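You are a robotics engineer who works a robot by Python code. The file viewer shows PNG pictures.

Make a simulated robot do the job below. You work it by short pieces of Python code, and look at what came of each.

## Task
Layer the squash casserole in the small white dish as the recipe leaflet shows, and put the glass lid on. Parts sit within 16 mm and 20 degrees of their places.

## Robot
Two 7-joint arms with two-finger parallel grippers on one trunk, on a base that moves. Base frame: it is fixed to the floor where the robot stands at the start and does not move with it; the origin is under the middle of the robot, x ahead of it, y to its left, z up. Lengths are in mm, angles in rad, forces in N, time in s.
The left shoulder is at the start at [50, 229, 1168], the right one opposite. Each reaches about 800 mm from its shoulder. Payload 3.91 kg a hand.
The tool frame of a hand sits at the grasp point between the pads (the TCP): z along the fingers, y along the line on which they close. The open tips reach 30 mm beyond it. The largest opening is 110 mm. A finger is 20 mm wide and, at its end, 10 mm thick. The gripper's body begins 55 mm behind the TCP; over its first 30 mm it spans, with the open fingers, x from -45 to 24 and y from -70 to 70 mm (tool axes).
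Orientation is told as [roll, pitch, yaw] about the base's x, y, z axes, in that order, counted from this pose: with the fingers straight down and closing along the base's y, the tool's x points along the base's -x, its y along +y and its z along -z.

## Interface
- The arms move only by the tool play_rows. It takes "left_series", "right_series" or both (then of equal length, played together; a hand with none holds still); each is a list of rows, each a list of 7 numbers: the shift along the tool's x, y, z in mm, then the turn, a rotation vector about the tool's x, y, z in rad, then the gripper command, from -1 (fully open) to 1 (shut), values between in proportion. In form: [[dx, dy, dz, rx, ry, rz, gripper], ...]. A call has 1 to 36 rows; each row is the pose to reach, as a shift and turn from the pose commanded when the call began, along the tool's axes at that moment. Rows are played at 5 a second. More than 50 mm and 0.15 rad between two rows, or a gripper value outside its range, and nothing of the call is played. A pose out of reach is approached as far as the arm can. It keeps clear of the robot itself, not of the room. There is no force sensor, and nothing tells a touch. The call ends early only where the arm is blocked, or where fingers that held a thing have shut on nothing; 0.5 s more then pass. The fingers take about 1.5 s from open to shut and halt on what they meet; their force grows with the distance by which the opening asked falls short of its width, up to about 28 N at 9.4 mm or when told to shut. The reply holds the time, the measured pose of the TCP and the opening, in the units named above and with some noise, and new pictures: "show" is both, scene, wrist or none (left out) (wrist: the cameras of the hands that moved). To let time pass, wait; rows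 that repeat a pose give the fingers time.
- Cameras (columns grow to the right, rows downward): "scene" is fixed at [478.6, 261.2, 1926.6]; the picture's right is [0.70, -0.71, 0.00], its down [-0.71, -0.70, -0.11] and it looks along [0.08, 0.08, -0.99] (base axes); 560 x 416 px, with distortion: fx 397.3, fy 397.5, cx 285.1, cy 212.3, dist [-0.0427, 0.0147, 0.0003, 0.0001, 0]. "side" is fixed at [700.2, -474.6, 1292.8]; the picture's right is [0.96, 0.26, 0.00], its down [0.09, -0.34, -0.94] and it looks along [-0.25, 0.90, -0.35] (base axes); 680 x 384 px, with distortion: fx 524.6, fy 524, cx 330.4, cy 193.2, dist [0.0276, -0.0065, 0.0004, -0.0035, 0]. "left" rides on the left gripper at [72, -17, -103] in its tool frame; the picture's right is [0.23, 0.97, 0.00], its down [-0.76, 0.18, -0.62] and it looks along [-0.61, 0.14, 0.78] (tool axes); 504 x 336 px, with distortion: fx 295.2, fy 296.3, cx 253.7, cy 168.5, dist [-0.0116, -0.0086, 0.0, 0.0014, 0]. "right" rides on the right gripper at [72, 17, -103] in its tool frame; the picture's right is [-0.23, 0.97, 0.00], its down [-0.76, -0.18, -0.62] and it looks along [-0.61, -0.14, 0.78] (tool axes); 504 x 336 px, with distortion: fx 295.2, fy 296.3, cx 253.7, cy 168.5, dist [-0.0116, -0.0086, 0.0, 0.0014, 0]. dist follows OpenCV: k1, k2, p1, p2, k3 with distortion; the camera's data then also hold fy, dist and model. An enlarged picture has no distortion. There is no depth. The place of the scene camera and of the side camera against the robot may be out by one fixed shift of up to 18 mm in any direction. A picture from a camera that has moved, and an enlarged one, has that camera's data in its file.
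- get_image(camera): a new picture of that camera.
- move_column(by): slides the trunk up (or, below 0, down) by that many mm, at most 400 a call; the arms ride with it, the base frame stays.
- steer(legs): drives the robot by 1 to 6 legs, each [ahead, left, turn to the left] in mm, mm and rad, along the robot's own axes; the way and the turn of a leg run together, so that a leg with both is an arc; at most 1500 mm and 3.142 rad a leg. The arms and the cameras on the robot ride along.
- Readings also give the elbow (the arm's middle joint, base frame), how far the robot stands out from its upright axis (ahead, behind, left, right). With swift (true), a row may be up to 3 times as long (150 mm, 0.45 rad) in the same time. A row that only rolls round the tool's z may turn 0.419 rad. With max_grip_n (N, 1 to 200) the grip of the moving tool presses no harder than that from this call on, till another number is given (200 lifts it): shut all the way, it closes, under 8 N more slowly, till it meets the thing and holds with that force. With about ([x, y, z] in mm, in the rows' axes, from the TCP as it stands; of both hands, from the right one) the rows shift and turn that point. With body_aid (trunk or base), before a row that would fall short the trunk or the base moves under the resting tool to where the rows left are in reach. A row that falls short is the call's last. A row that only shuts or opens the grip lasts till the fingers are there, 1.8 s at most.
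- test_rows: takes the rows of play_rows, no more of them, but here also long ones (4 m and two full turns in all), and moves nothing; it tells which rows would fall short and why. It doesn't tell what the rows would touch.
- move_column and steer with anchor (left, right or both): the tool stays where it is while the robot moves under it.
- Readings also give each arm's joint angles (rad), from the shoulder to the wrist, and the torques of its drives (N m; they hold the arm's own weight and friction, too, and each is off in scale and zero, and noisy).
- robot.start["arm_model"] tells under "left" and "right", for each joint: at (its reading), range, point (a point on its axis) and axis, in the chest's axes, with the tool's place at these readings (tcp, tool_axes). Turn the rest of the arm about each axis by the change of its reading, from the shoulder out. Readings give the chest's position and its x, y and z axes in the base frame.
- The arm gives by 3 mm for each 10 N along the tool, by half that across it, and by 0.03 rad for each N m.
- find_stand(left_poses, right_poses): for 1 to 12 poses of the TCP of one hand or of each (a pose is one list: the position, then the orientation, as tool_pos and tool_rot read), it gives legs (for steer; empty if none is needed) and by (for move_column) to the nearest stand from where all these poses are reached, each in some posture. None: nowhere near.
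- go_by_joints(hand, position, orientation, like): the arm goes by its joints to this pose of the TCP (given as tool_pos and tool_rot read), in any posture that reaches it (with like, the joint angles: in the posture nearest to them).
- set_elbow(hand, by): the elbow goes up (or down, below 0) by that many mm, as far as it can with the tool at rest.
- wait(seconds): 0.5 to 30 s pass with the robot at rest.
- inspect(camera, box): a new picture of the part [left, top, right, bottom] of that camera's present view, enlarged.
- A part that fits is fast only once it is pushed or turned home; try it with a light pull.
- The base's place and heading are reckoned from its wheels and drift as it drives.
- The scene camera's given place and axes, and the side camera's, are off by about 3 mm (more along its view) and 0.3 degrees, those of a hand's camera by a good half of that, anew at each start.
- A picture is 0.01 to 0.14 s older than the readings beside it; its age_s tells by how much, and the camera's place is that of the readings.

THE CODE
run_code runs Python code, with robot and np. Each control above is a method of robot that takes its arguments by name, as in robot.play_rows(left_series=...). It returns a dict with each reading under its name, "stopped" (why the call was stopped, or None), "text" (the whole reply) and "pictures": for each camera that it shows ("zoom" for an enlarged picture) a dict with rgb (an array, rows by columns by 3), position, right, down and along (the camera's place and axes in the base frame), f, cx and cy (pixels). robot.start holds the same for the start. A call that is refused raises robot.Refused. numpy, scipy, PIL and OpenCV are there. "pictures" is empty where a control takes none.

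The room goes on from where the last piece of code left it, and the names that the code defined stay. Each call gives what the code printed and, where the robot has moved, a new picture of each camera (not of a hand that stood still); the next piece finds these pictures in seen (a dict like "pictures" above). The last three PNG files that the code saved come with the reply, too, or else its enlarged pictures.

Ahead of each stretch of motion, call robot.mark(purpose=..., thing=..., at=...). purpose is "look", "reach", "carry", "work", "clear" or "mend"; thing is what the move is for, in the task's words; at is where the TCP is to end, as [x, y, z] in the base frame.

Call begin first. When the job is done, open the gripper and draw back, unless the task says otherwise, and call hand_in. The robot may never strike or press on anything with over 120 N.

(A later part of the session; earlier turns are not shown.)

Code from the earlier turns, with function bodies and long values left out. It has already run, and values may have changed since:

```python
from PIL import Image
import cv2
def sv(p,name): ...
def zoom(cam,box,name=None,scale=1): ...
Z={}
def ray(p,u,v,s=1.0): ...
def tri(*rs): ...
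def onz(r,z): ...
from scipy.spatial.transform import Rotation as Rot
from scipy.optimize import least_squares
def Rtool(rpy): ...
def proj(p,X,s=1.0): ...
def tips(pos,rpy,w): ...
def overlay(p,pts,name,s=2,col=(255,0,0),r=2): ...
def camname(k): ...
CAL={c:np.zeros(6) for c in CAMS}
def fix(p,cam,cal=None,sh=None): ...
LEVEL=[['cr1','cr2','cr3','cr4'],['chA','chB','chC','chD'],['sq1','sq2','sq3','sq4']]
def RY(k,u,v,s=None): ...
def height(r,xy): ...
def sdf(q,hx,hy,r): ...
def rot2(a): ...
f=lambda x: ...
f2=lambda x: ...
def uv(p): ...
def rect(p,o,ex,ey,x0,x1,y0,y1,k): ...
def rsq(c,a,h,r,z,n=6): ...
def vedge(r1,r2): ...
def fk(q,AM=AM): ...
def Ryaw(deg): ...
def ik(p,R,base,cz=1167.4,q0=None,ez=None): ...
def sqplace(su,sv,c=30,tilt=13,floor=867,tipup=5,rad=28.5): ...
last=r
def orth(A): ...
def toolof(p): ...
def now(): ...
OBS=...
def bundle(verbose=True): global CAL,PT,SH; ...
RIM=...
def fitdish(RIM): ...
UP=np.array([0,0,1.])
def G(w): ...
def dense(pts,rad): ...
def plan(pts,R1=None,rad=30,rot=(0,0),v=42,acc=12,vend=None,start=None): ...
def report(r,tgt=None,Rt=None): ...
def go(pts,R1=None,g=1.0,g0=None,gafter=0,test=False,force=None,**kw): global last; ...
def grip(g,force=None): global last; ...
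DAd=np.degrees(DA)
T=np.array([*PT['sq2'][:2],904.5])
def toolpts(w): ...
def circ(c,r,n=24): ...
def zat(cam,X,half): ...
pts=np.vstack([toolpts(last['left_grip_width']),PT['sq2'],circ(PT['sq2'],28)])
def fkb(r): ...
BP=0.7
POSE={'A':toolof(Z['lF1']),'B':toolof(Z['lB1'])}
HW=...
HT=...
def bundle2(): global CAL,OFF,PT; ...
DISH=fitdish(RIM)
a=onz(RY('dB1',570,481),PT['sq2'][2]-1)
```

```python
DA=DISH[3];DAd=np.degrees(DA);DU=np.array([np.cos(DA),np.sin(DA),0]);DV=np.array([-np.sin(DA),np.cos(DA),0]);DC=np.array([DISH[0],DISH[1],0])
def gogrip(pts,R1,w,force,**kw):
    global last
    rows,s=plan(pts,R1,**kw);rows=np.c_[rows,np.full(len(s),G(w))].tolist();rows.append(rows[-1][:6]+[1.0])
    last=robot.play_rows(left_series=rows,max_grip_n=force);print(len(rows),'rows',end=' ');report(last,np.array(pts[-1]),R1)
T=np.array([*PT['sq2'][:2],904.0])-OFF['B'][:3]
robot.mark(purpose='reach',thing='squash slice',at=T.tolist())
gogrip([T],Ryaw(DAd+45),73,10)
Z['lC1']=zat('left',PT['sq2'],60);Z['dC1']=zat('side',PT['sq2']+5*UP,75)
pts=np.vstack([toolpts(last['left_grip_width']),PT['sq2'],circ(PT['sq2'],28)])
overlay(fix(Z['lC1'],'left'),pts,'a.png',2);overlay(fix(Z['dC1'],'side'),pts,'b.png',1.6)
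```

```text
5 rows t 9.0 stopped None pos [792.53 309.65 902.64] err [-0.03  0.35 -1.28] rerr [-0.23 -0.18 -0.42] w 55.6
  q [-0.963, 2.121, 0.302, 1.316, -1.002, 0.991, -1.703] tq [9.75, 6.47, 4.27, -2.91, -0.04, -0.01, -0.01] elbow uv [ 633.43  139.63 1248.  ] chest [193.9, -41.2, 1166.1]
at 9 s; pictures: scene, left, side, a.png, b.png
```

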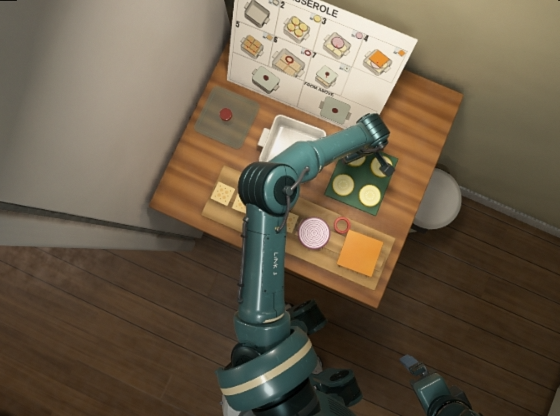

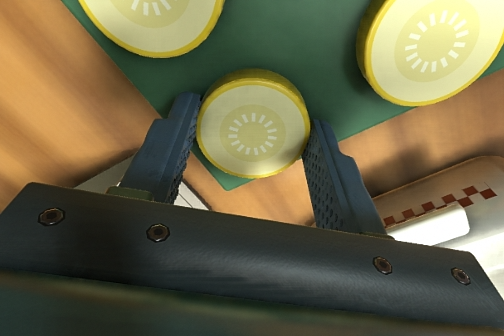

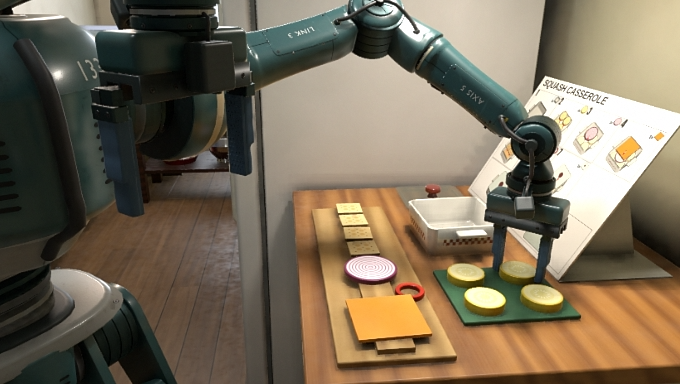

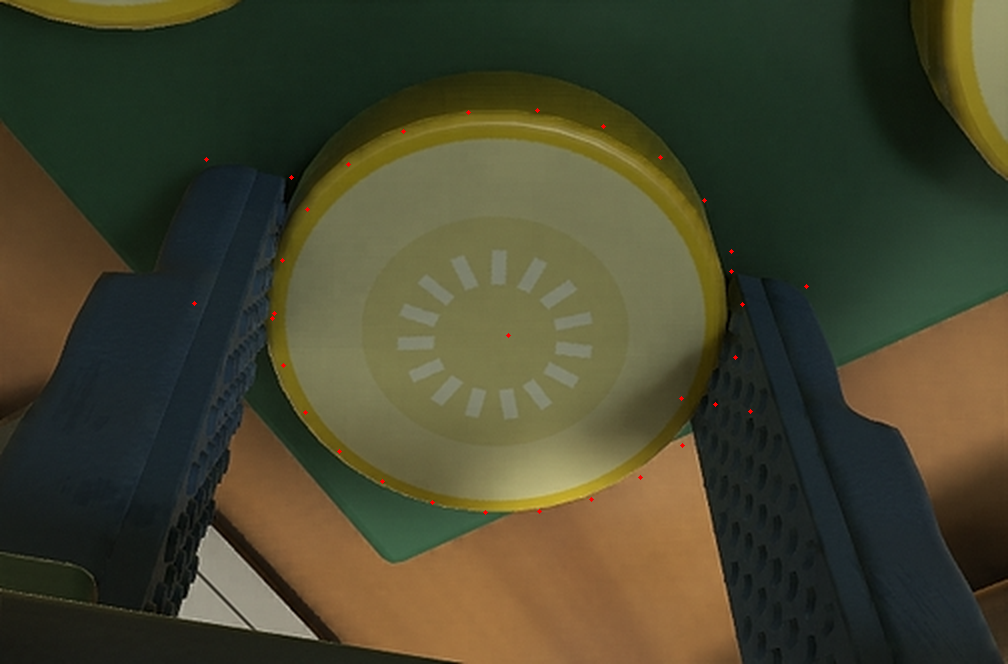

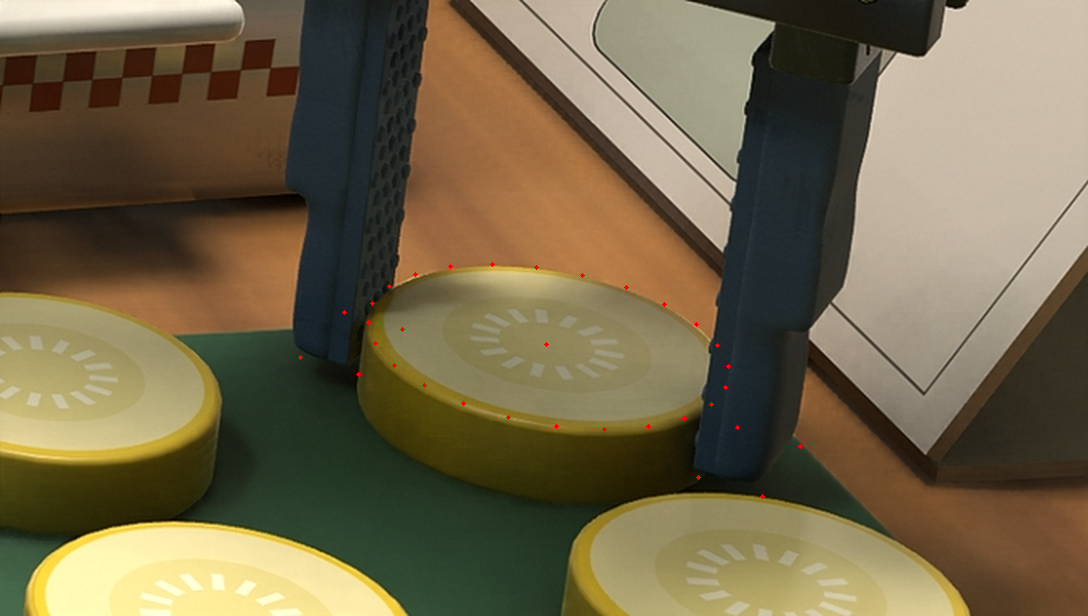

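```python
def intool(key,u,v,z,s=2):
    p,R=toolof(Z[key]);o,d=RY(key,u,v,s);o=R.T@(o-p);d=R.T@d;return o+d*(z-o[2])/d[2]
print(intool('lC1',495,336,20.5))
def sqplace(su,sv,c=30,tilt=12,floor=865,zb=34.5,rad=28,xo=0):
    r=(su*DU+sv*DV)/2**.5; yaw=DAd+(135 if su*sv>0 else 45)
    T=Rot.from_rotvec(np.cross(r,[0,0,1])*np.radians(tilt)).as_matrix()
    piv=DC+r*(c*2**.5-rad)+[0,0,floor];R=T@Ryaw(yaw)
    return piv+T@(r*rad+np.array([0,0,zb]))-xo*R[:,0],R,r
Pp,Rp,rr=sqplace(1,-1);print(Pp,Rp[:,2]@rr)
p0=now()[0];H=992
robot.mark(purpose='carry',thing='squash slice',at=Pp.tolist())
go([[*p0[:2],H],[*(Pp-10*rr)[:2],H],Pp+20*UP-3*rr],Rp,rad=[(35,35),(35,35)],rot=(30,30),v=36)
def dishview(name='a.png',extra=None):
    p=fix(zoom('left',[0,0,504,336]),'left');Z['lD']=zoom('left',[0,0,504,336])
    pts=[rsq(DISH,DISH[3],70.8,18,DISH[2]),rsq(DISH,DISH[3],66.6,16,DISH[2]),rsq(DISH,DISH[3],62,12,865)]+([] if extra is None else [extra])
    overlay(p,np.vstack(pts),name,2,(255,0,0),1)
dishview()
Z['dD']=zat('side',DC+925*UP,100);overlay(fix(Z['dD'],'side'),rsq(DISH,DISH[3],70.8,18,DISH[2]),'b.png',1.6,(255,0,0),1)
```

```text
[-0.34 -0.36 20.5 ]
[716.2  423.75 904.57] 0.2079116908177593
12 rows t 12.5 stopped None pos [711.72 424.83 924.83] err [-1.69 -0.02  0.26] rerr [0.06 0.38 0.15] w 55.6
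  q [0.202, 1.873, -0.74, 1.559, -1.15, 0.878, -1.902] tq [4.88, 13.63, 5.32, -1.99, 0.1, -0.27, -0.04] elbow uv [ 542.09  265.13 1246.7 ] chest [193.9, -41.2, 1166.3]
at 13 s; pictures: scene, left, side, a.png, b.png
```

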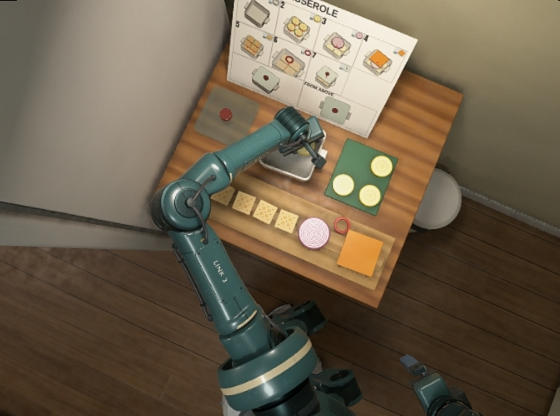

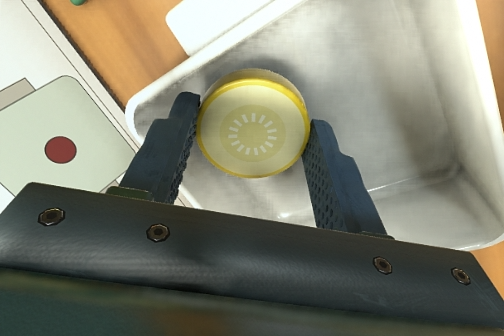

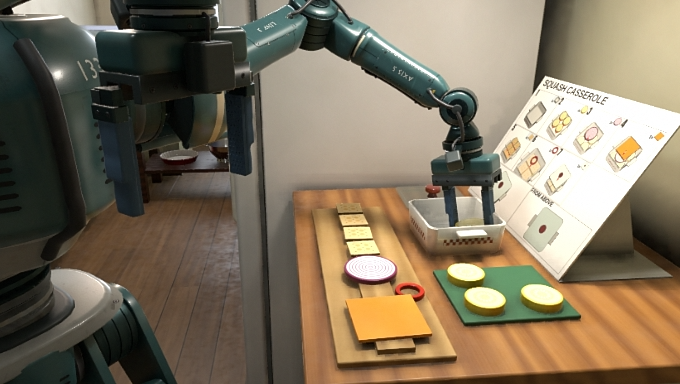

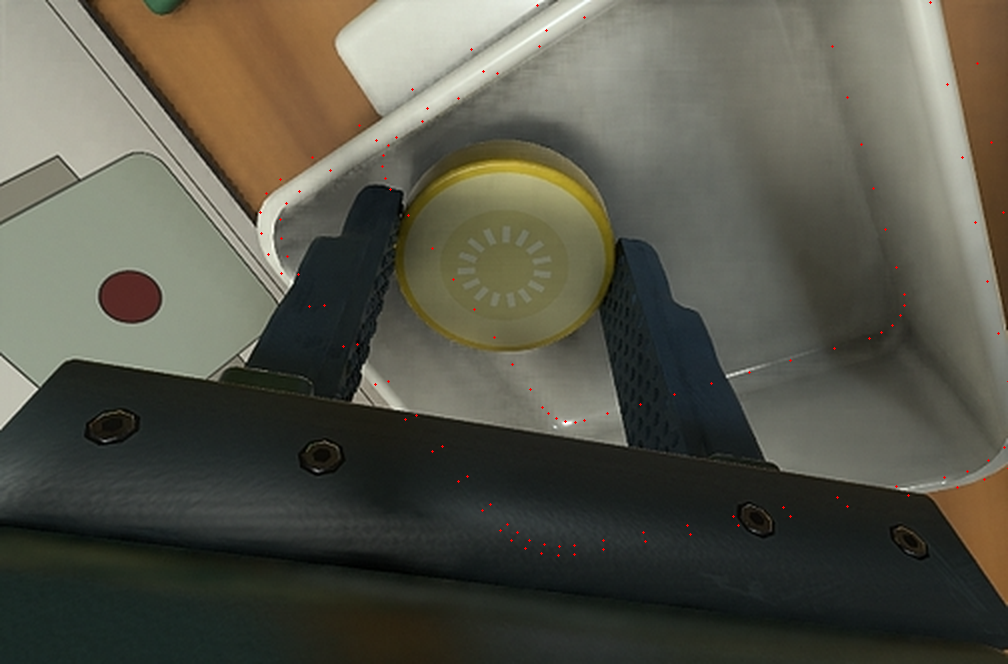

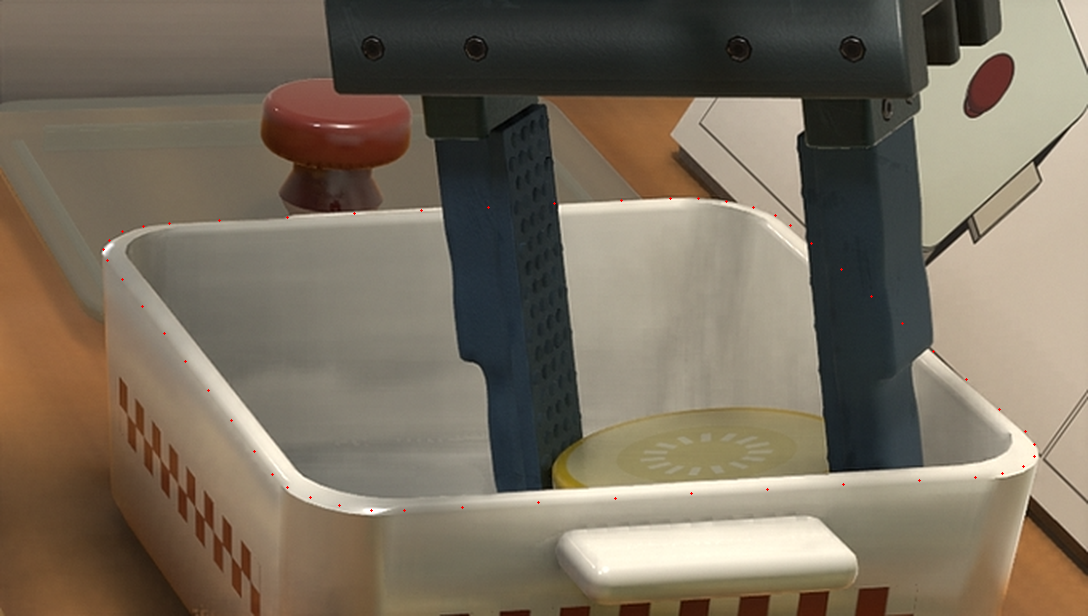

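```python
from scipy.ndimage import map_coordinates,gaussian_filter1d
def rimfit(key='lD',dz=0.0,show=None):
    p=fix(Z[key],'left');im=p['rgb'].astype(float);sat=(im[...,0]-im[...,2])/(im[...,0]+10)
    z=DISH[2]-0.5;A=rsq(DISH,DISH[3],70.8,18,z);B=rsq(DISH,DISH[3],71.8,19,z);rs=[];H,W=sat.shape
    for a,b in zip(A,B):
        n=(b-a)/np.linalg.norm(b-a)
        if (p['position']-a)@n>6: continue
        ts=np.arange(-6,6.01,0.1);q=proj(p,a+ts[:,None]*n)
        if q.min()<1 or q[:,0].max()>W-2 or q[:,1].max()>H-2: continue
        s=map_coordinates(sat,q[:,::-1].T,order=1);bl=map_coordinates(im[...,2],q[:,::-1].T,order=1)
        g=gaussian_filter1d(s,2,order=1);i=g.argmax()
        if 10<i<110 and s[i+9]>0.33 and s[i-9]<0.2 and bl[i-9]>110: rs.append(ray(p,*q[i]))
    X=np.array([onz(r,z-dz) for r in rs])
    f=lambda x:[sdf(rot2(-DISH[3]+x[2]*1e-3)@(y[:2]+x[:2]-DISH[:2]),70.8,70.8,18) for y in X]+[x[2]/20,x[0]/20,x[1]/20]
    s=least_squares(f,[0,0,0],loss='soft_l1',f_scale=.5);print('rim n',len(X),'offset (true-now)',s.x,'rms',np.std(s.fun));return np.array([s.x[0],s.x[1],dz])
p,R=now();X=p+R@np.array([-.34,-.36,20.5])
for dz in(-1,0,1,2):
    o=rimfit(dz=dz);print(proj(fix(Z['dD'],'side'),X+o,1.6))
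print('seen 707,453')
```

```text
rim n 7 offset (true-now) [ -1.97  -1.32 -22.14] rms 0.3274066518965075
[701.51 457.37]
rim n 7 offset (true-now) [-2.04 -2.06 -6.29] rms 0.12424500224510392
[701.51 453.94]
rim n 7 offset (true-now) [-2.   -2.62  5.96] rms 0.2702145534439287
[702.15 450.21]
rim n 7 offset (true-now) [-2.05 -3.3  19.61] rms 0.5301271652916991
[702.29 446.64]
seen 707,453
at 13 s; pictures: none, as the robot has not moved
```

```python
OD=np.array([-1.3,-1.6,0.2])
T=Pp-OD
robot.mark(purpose='carry',thing='squash slice',at=T.tolist())
def gorelease(pts,R1,w,**kw):
    global last
    rows,s=plan(pts,R1,**kw);rows=np.c_[rows,np.full(len(s),1.0)].tolist();rows.append(rows[-1][:6]+[G(w)])
    last=robot.play_rows(left_series=rows);print(len(rows),'rows',end=' ');report(last,np.array(pts[-1]),R1)
go([T],Rp,vend=4)
robot.mark(purpose='clear',thing='squash slice',at=T.tolist())
grip(G(61))
def dp(a,b,z): return DC+a*DU+b*DV+z*UP
dishview(extra=np.vstack([circ(dp(30,-30,879),28),dp(30,-30,879)]));o=rimfit()
Z['dD']=zat('side',DC+925*UP,100);overlay(fix(Z['dD'],'side'),rsq(DISH,DISH[3],70.8,18,DISH[2]),'b.png',1.6,(255,0,0),1)
```

```text
4 rows t 13.6 stopped None pos [717.89 424.75 906.11] err [ 0.39 -0.6   1.75] rerr [ 0.22 -0.18  0.02] w 55.6
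  q [0.18, 1.82, -0.726, 1.529, -1.192, 0.855, -1.894] tq [3.96, 12.48, 5.52, -2.12, -0.07, -0.24, 0.03] elbow uv [ 549.07  263.5  1236.  ] chest [193.6, -41.3, 1166.3]
t 14.2 stopped None pos [717.82 425.06 905.77] err None rerr None w 60.8
  q [0.178, 1.82, -0.728, 1.531, -1.192, 0.855, -1.894] tq [5.29, 13.05, 5.78, -1.51, 0.22, -0.61, -0.04] elbow uv [ 549.07  263.5  1236.  ] chest [193.7, -41.2, 1166.3]
rim n 4 offset (true-now) [-2.59 -1.6  -0.34] rms 0.06002946346761778
at 14 s; pictures: scene, left, side, a.png, b.png
```

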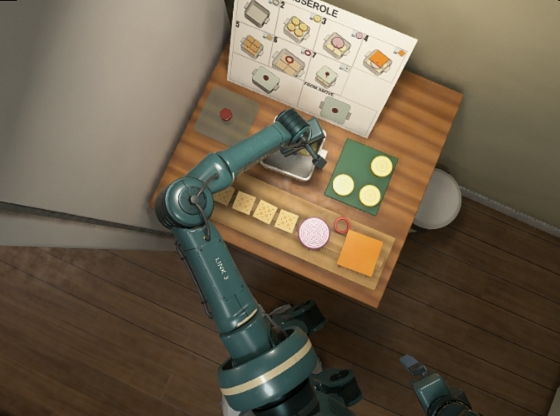

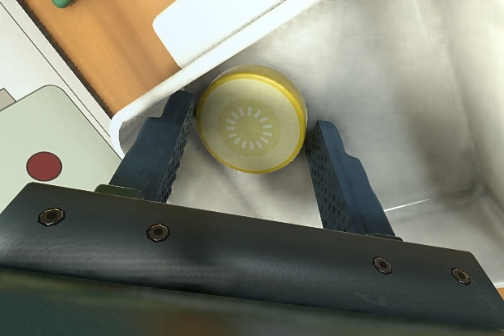

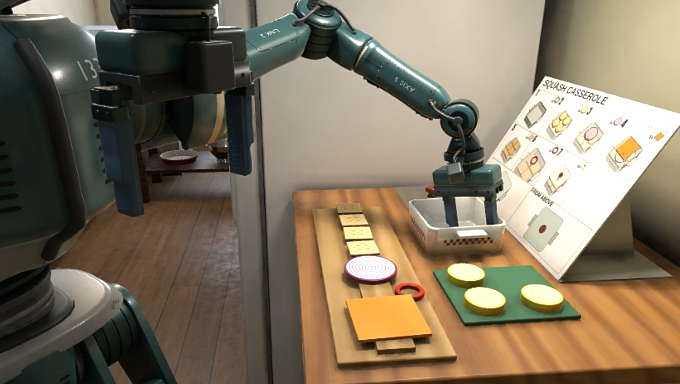

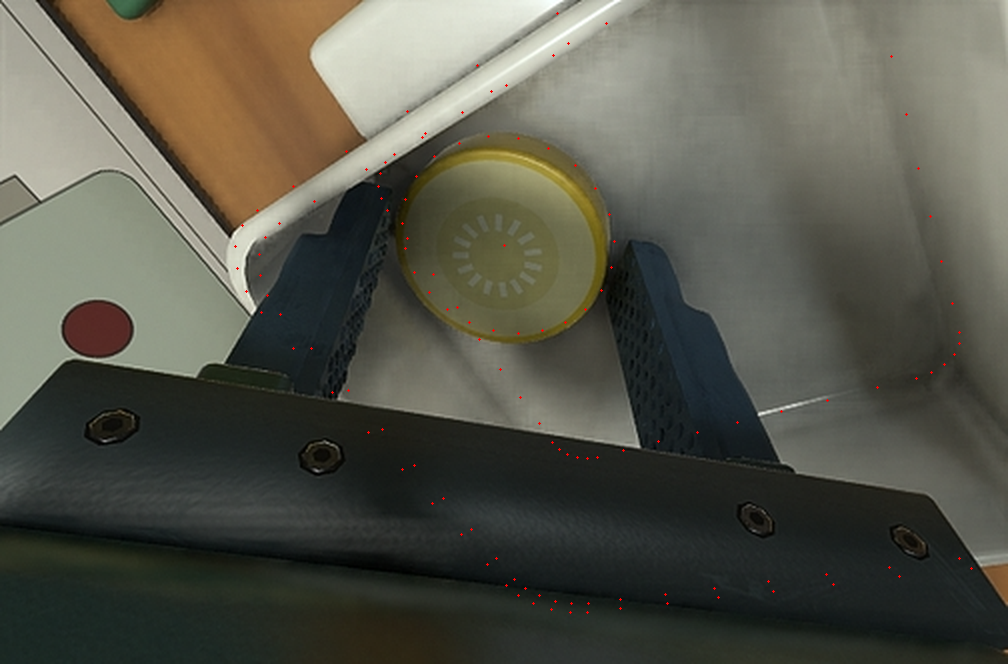

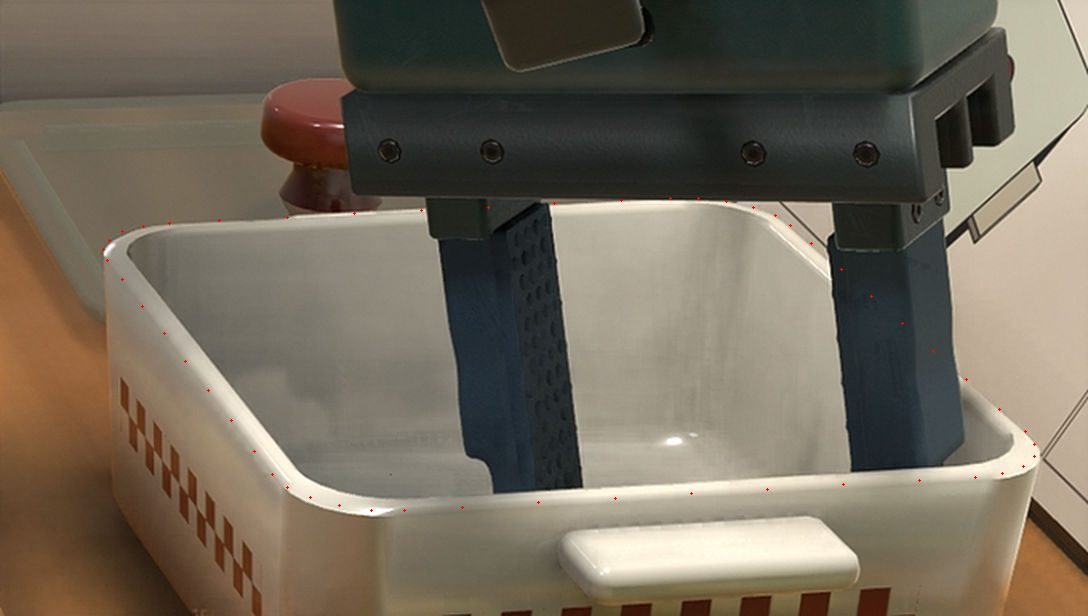

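```python
T=np.array([*PT['sq4'][:2],904.0])-OFF['B'][:3]
p0,Ra=now()
robot.mark(purpose='reach',thing='squash slice',at=T.tolist())
go([p0-Ra[:,2]*80,[*T[:2],980],T+22*UP],Ryaw(DAd+45),g=G(73),g0=G(61),gafter=55,rad=[(30,35),(50,40)],rot=(40,20),v=42)
def look_pick(n,r=28):
    Z['lP']=zat('left',PT[n],65);Z['dP']=zat('side',PT[n]+10*UP,75)
    pts=np.vstack([toolpts(last['left_grip_width']+2*BP),PT[n],circ(PT[n],r)])
    overlay(fix(Z['lP'],'left'),pts,'a.png',2);overlay(fix(Z['dP'],'side'),pts,'b.png',1.6)
    print(np.c_[proj(fix(Z['lP'],'left'),pts[:9],2),proj(fix(Z['dP'],'side'),pts[:9],1.6)][[0,1,4,5,8]])
def topview(z,name='c.png',marks=(),k=4):
    Z['sT']=zat('scene',dp(0,0,z),135);p=fix(Z['sT'],'scene')
    im=rect(p,dp(0,0,z),-DV,DU,-90,90,-90,90,k).copy()
    for a,b in marks: cv2.drawMarker(im,(int((90-b)*k),int((90-a)*k)),(255,0,0),cv2.MARKER_CROSS,12,1)
    for X in rsq(DISH,DISH[3],70.8,18,DISH[2]):
        Y=onz((p['position'],X-p['position']),z)-DC;cv2.circle(im,(int(round((90-Y@DV)*k)),int(round((90-Y@DU)*k))),1,(0,0,255),-1)
    Image.fromarray(im).save(name)
look_pick('sq4');topview(879,marks=[(30,30),(30,-30),(-30,30),(-30,-30)])
```

```text
13 rows t 17.2 stopped None pos [819.93 239.47 926.99] err [-0.76  0.27  1.07] rerr [-0.16  0.06  0.02] w 72.1
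  q [-1.03, 2.29, 0.387, 1.265, -0.918, 1.03, -1.607] tq [11.29, 5.11, 4.22, -3.41, 0.01, -0.07, -0.05] elbow uv [ 641.99   86.8  1258.2 ] chest [193.9, -41.2, 1166.6]
[[194.08 400.46 834.74 343.78]
 [207.17 249.91 799.32 401.41]
 [761.15 511.1  331.84 194.32]
 [818.97 379.77 288.47 245.91]
 [507.17 335.47 541.3  374.91]]
at 17 s; pictures: scene, left, side, a.png, b.png, c.png
```

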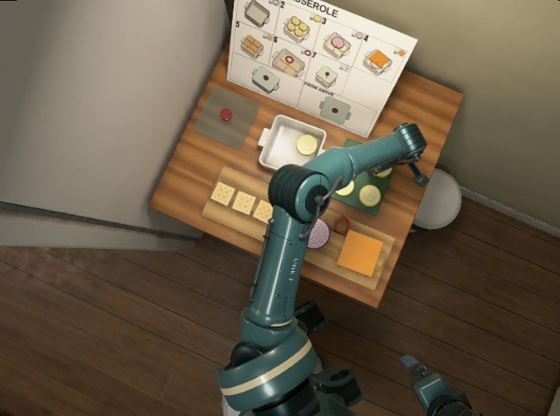

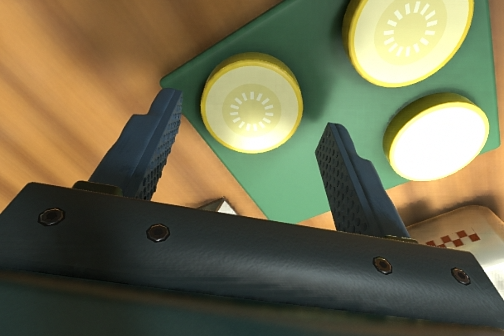

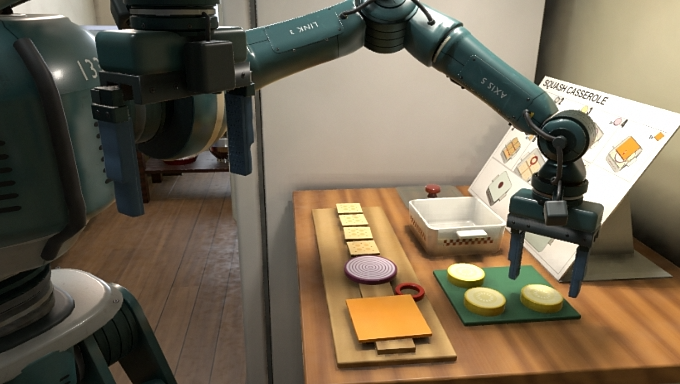

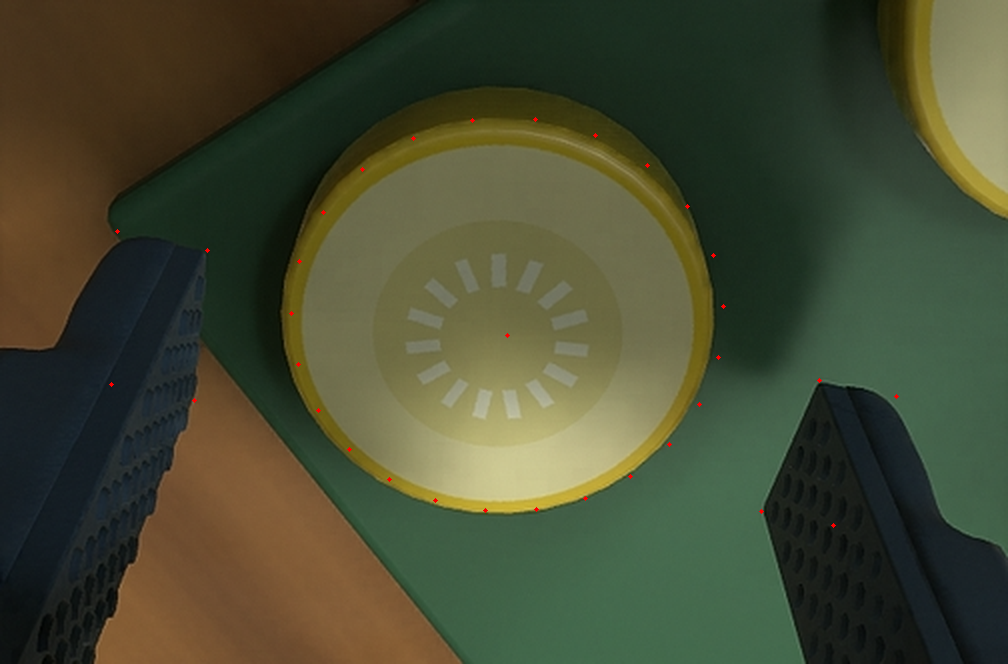

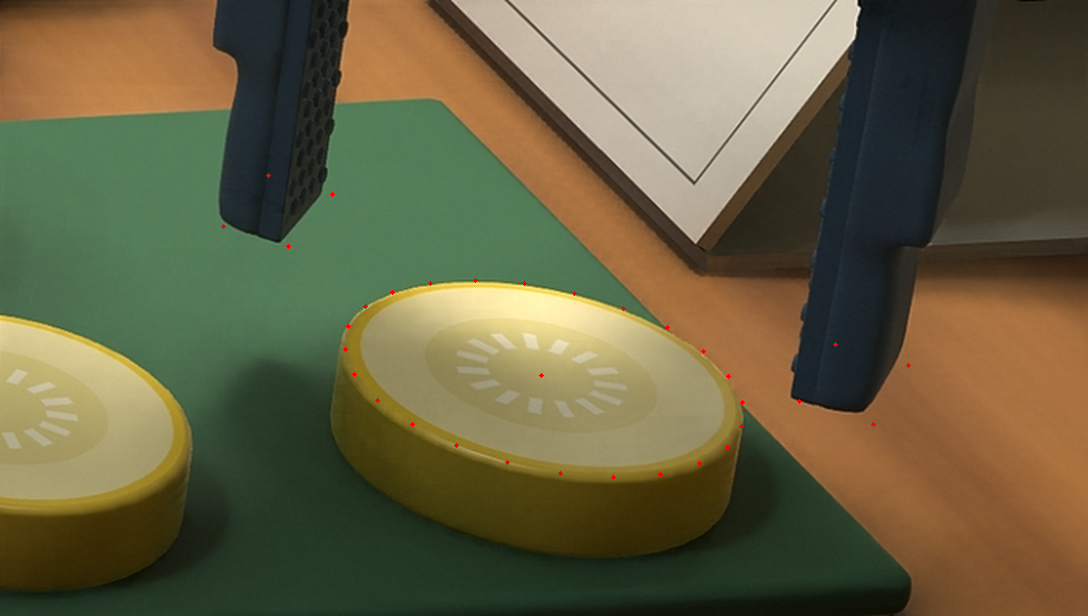

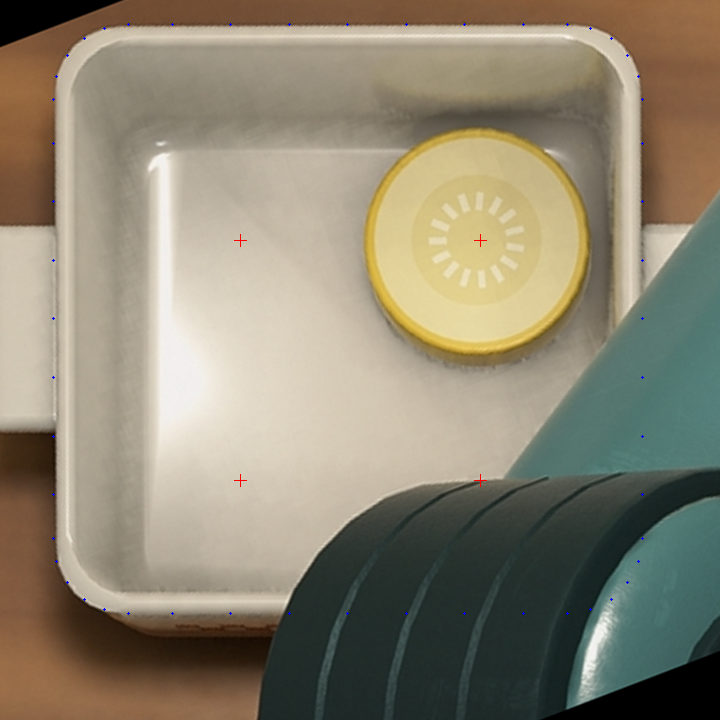

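```python
X=onz(RY('lP',497.5,337),883.1);T=np.array([X[0],X[1],903.8])
robot.mark(purpose='reach',thing='squash slice',at=T.tolist())
gogrip([T],Ryaw(DAd+45),73,10)
zg=now()[0][2]
assert 53<last['left_grip_width']<58
Pp,Rp,rr=sqplace(-1,1,c=30,tilt=13,zb=zg+0.6-869)
p0=now()[0];H=992
robot.mark(purpose='carry',thing='squash slice',at=(Pp-OD).tolist())
go([[*p0[:2],H],[*(Pp-OD-10*rr)[:2],H],Pp-OD+20*UP-3*rr],Rp,rad=[(55,55),(35,35)],rot=(30,30),v=40)
def look_place(zt=20.5):
    p,R=now();X=p+R@np.array([0,0,zt])
    dishview(extra=X[None]);
    try: rimfit()
    except Exception as e: print('no rim',e)
    Z['dD']=zat('side',DC+925*UP,100);overlay(fix(Z['dD'],'side'),np.vstack([rsq(DISH,DISH[3],70.8,18,DISH[2]),X,toolpts(last['left_grip_width']+2*BP)]),'b.png',1.6,(255,0,0),1)
    print('centre px',proj(fix(Z['lD'],'left'),X,2),proj(fix(Z['dD'],'side'),X,1.6))
look_place()
```

```text
4 rows t 19.9 stopped None pos [820.76 237.97 903.45] err [-0.09 -1.31 -0.35] rerr [-0.04 -0.01 -0.05] w 55.1
  q [-1.096, 2.299, 0.398, 1.244, -0.911, 0.984, -1.614] tq [11.44, 4.66, 3.86, -3.24, -0.06, -0.03, 0.01] elbow uv [ 646.4   83.5 1246. ] chest [193.9, -41.2, 1166.6]
14 rows t 23.1 stopped None pos [657.81 450.16 924.73] err [ 1.22  0.8  -0.52] rerr [ 0.03 -0.19 -0.03] w 55.1
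  q [-0.003, 1.855, -0.538, 1.494, -1.271, 1.293, -1.841] tq [4.55, 13.29, 4.99, -1.94, -0.14, 0.15, 0.03] elbow uv [ 554.3   252.59 1244.3 ] chest [193.9, -41.2, 1166.6]
rim n 6 offset (true-now) [-3.45 -2.08 -4.97] rms 1.1278566138876382
centre px [506.32 266.33] [385.66 360.29]
at 23 s; pictures: scene, left, side, a.png, b.png
```

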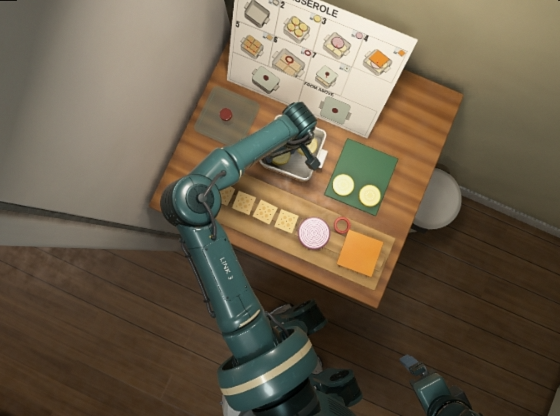

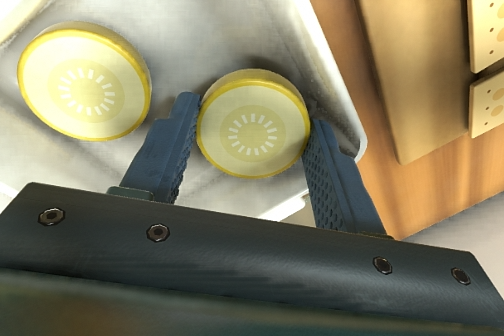

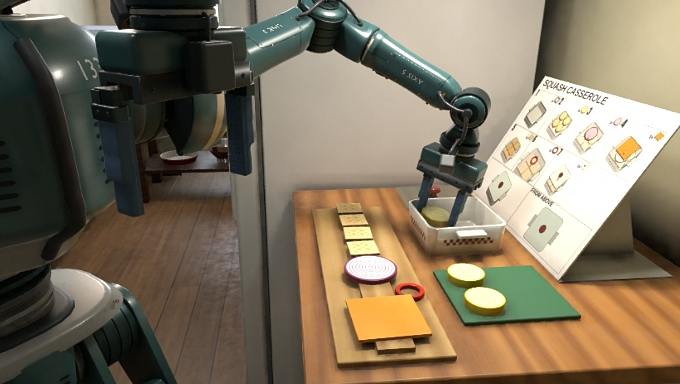

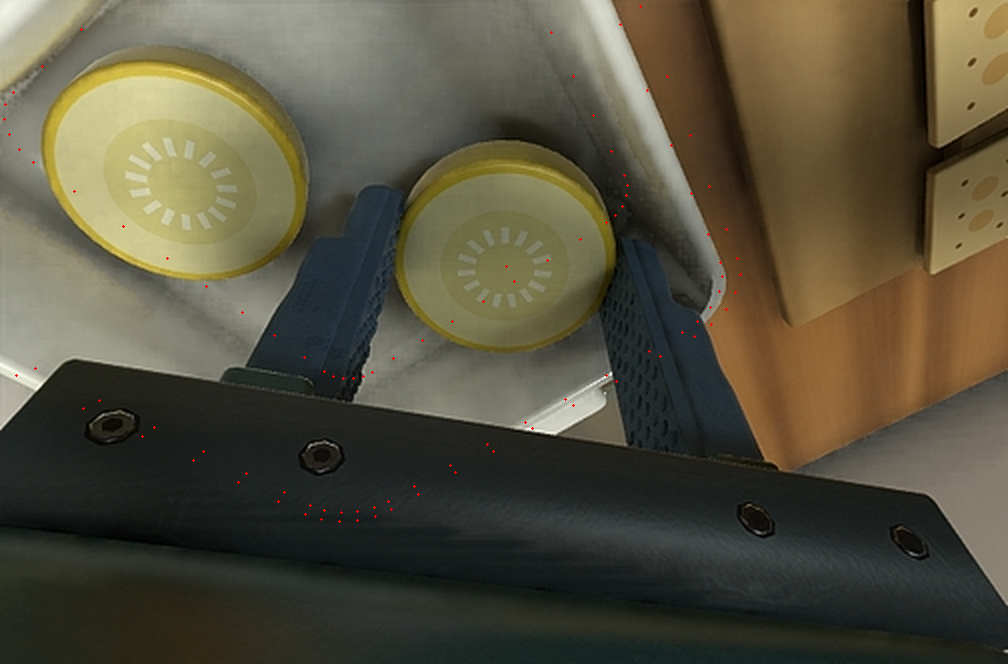

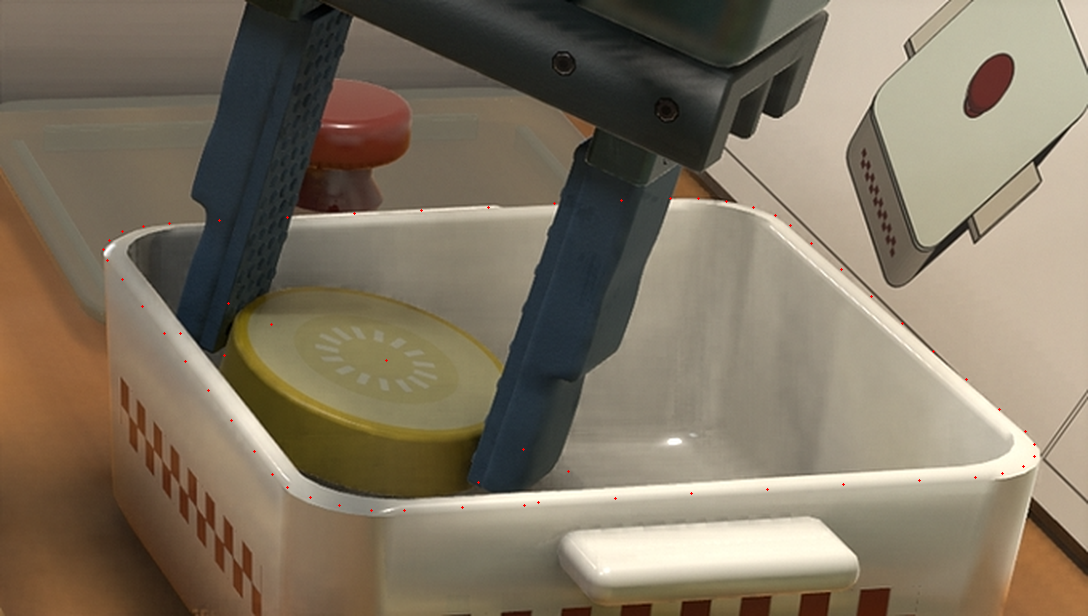

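```python
def offs(hw,st):
    """hw: [(key,u,v,worldpoint)], st: [(key,u,v,toolpoint)] -> true minus stated"""
    p,R=now();A=[];b=[]
    for k,u,v,X in hw:
        o,d=RY(k,u,v);M=np.eye(3)-np.outer(d,d);A.append(M);b.append(M@(X-o))
    for k,u,v,X in st:
        o,d=RY(k,u,v);M=np.eye(3)-np.outer(d,d);A.append(M);b.append(M@(o-p-R@np.array(X)))
    A=np.vstack(A);b=np.concatenate(b);x=np.linalg.lstsq(A,b,rcond=None)[0];print('offset',x,'res',abs(A@x-b).max());return x
SQ={'+-':dp(30,-29.1,879)}
o=offs([('lD',181,184,SQ['+-'])],[('dD',376,359,(-.3,-.3,20.5)),('dD',215,352,(9.8,28.3,30)),('dD',469,484,(9.8,-28.3,30))])
assert np.linalg.norm(o)<5
T=Pp-o-0.5*UP
robot.mark(purpose='carry',thing='squash slice',at=T.tolist())
gorelease([T],Rp,61,vend=4)
dishview(extra=np.vstack([circ(dp(-30,30,879)-o,28),dp(-30,30,879)-o]))
```

```text
offset [-2.04 -1.45  0.44] res 0.611126321896831
5 rows t 24.3 stopped None pos [653.54 450.95 904.27] err [-1.01  0.64 -0.24] rerr [ 0.06 -0.24 -0.2 ] w 61.2
  q [-0.023, 1.819, -0.546, 1.489, -1.3, 1.262, -1.833] tq [3.9, 12.37, 4.9, -1.97, -0.05, 0.35, 0.03] elbow uv [ 559.59  255.48 1232.2 ] chest [193.9, -41.3, 1166.6]
at 24 s; pictures: scene, left, side, a.png
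```

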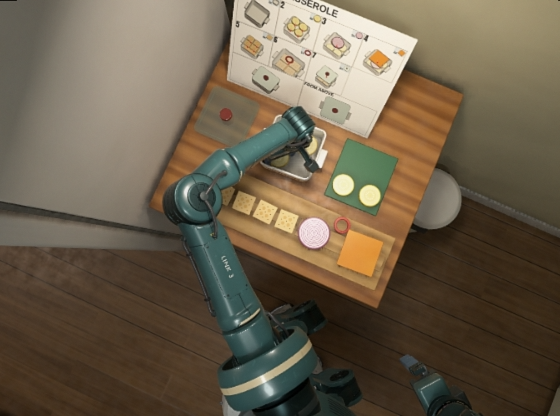

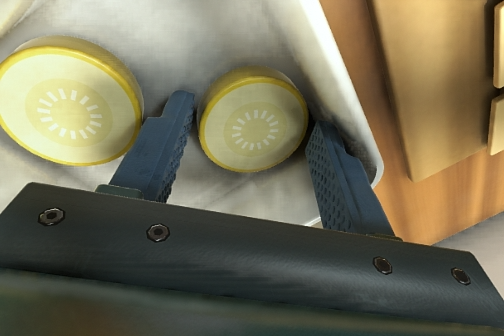

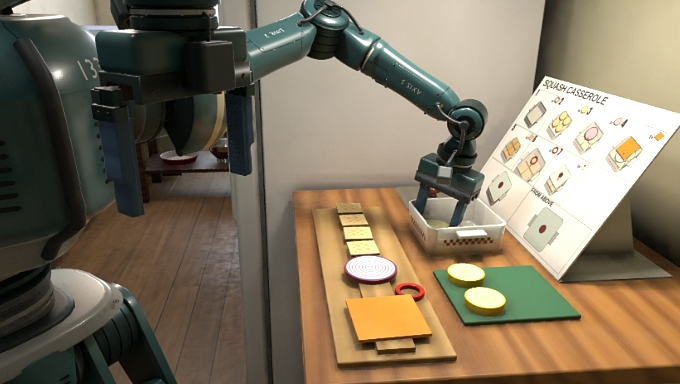

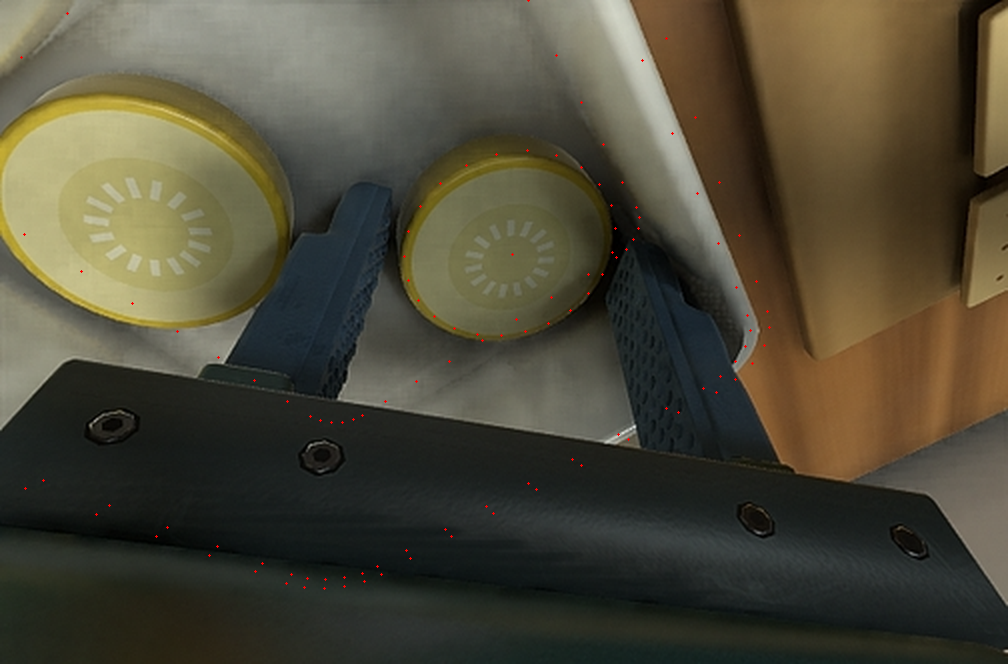

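```python
OM=np.array([-1.3,-0.2,0.4])
T=np.array([*PT['sq3'][:2],904.2])-OM
p0,Ra=now()
robot.mark(purpose='reach',thing='squash slice',at=T.tolist())
go([p0-Ra[:,2]*82,[*T[:2],980],T+22*UP],Ryaw(DAd+135),g=G(73),g0=G(61),gafter=55,rad=[(30,35),(60,40)],rot=(45,12),v=42)
look_pick('sq3');topview(879,marks=[(30,30),(30,-30),(-30,30),(-30,-30)])
```

```text
18 rows t 28.4 stopped None pos [744.25 208.63 926.19] err [2.67 0.23 0.39] rerr [ 0.04  0.46 -0.07] w 73.3
  q [-0.768, 2.304, 0.154, 1.686, -0.993, 0.86, 0.201] tq [10.07, 5.88, 3.88, -2.55, -0.1, -0.1, -0.03] elbow uv [ 619.53  105.55 1307.2 ] chest [193.9, -41.2, 1166.7]
[[180.42 372.14 607.43 180.9 ]
 [193.18 220.3  734.59 221.15]
 [761.07 485.44 414.27 385.65]
 [819.64 353.28 548.42 432.31]
 [506.03 335.81 543.93 375.59]]
at 28 s; pictures: scene, left, side, a.png, b.png, c.png
```

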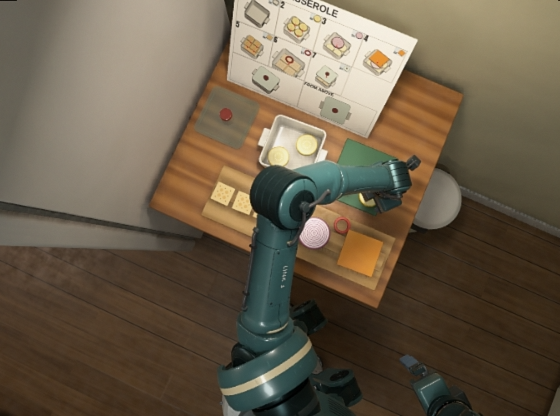

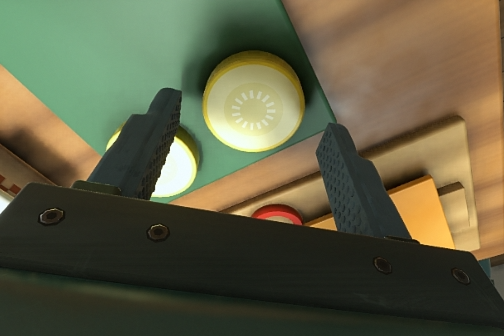

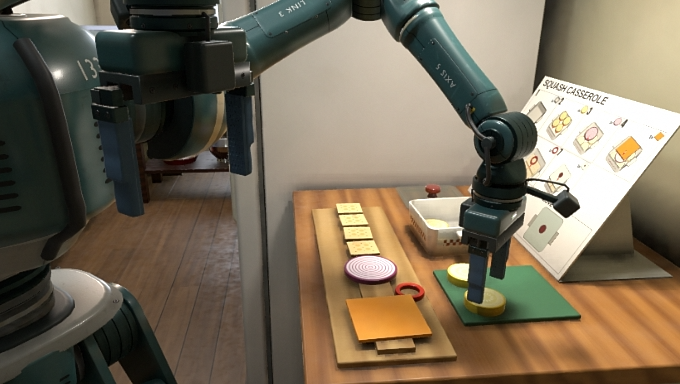

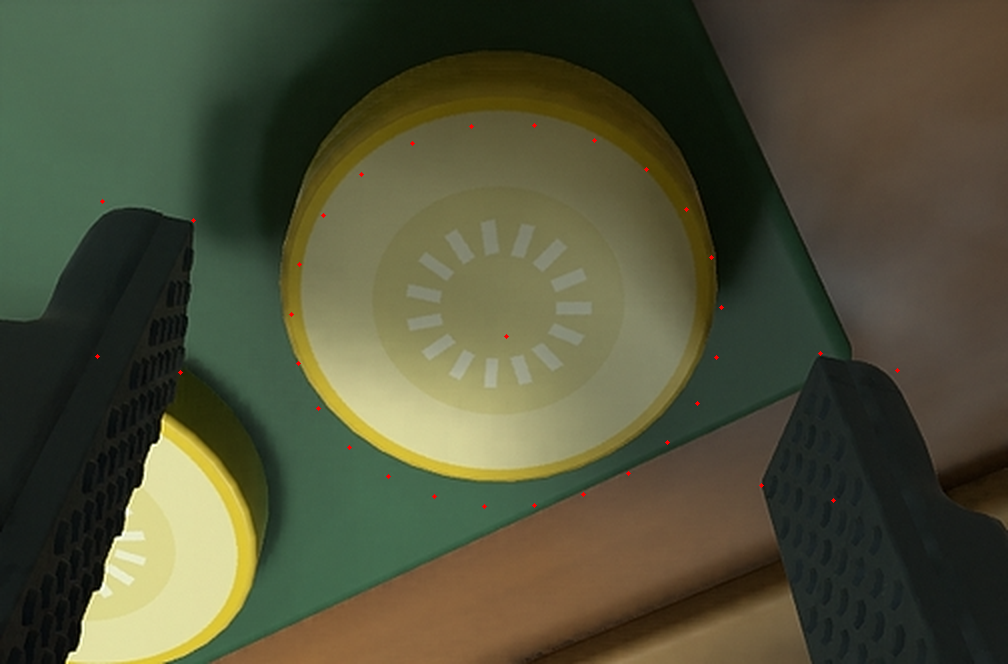

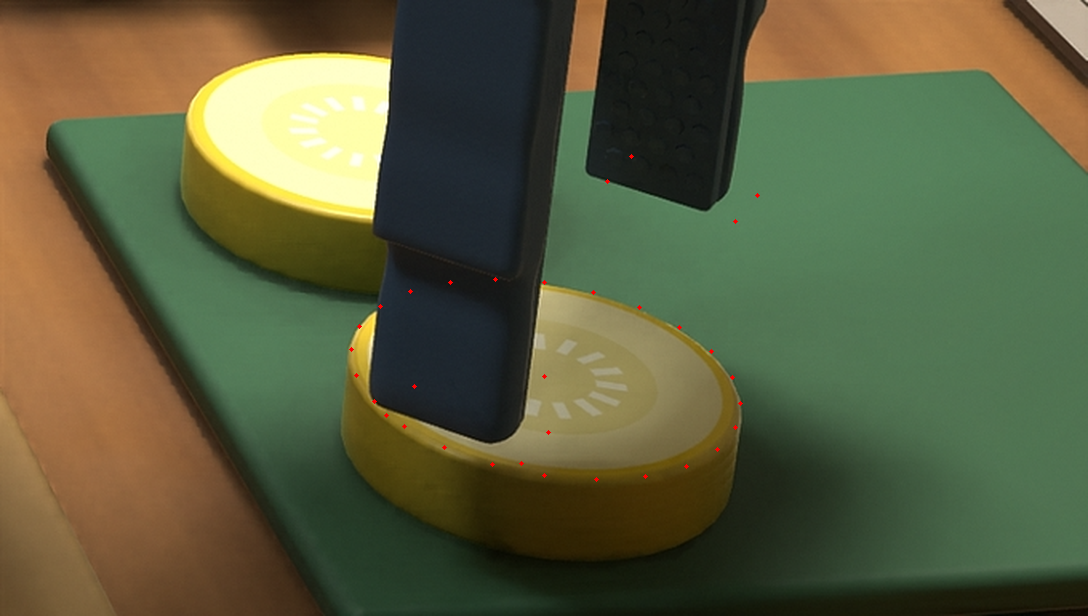

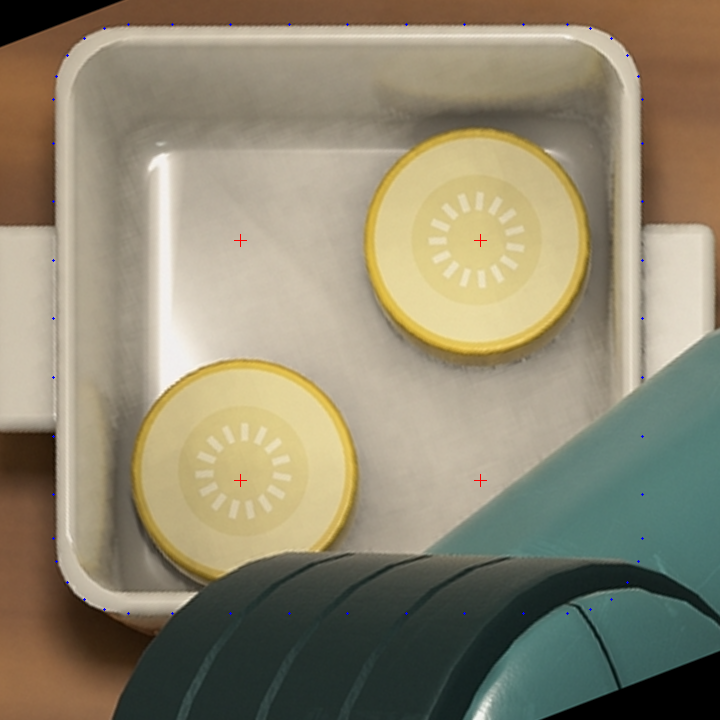

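```python
SQ['-+']=dp(-27.6,29.1,879)
o=offs([('lP',499,304,PT['sq3'])],[('dP',709,211,(9.8,-37.3,30)),('dP',586,174,(-9.8,-37.3,30))]);OM2=o.copy()
assert np.linalg.norm(o)<6
T=np.array([*PT['sq3'][:2],904.2])-o
robot.mark(purpose='reach',thing='squash slice',at=T.tolist())
gogrip([T],Ryaw(DAd+135),73,10)
zg=now()[0][2]+o[2]
assert 53<last['left_grip_width']<58
Pp,Rp,rr=sqplace(1,1,c=30,tilt=13,zb=zg-869);Pp=Pp+0.7*DU-0.2*DV
OD=np.array([-3.5,-1.2,1.0])
p0=now()[0];H=992
robot.mark(purpose='carry',thing='squash slice',at=(Pp-OD).tolist())
go([[*p0[:2],H],[*(Pp-OD-10*rr)[:2],H],Pp-OD+20*UP-3*rr],Rp,rad=[(55,55),(35,35)],rot=(30,30),v=40)
look_place(zg-883.1);print(zg)
```

```text
offset [-3.69 -0.42  1.33] res 0.24689546549026087
5 rows t 31.4 stopped None pos [743.99 208.89 902.56] err [ 0.02  0.27 -0.31] rerr [-0.02 -0.34 -0.05] w 55.7
  q [-0.838, 2.309, 0.157, 1.677, -1.016, 0.789, 0.216] tq [10.01, 5.66, 3.84, -2.63, -0.04, -0.04, -0.01] elbow uv [ 625.21   98.32 1292.3 ] chest [193.9, -41.2, 1166.7]
14 rows t 34.5 stopped None pos [696.78 466.55 923.67] err [-2.73  0.09 -0.62] rerr [-0.07  0.22  0.46] w 55.7
  q [-0.148, 2.005, -0.578, 1.571, -1.297, 0.859, -0.154] tq [5.46, 12.94, 4.21, -3.3, -0.22, -0.07, -0.06] elbow uv [ 561.95  234.09 1283.1 ] chest [194.0, -41.2, 1166.4]
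rim n 11 offset (true-now) [-2.68 -2.5  -3.12] rms 0.2611075779257539
centre px [506.35 265.71] [624.93 354.39]
903.8884190264597
at 35 s; pictures: scene, left, side, a.png, b.png
```

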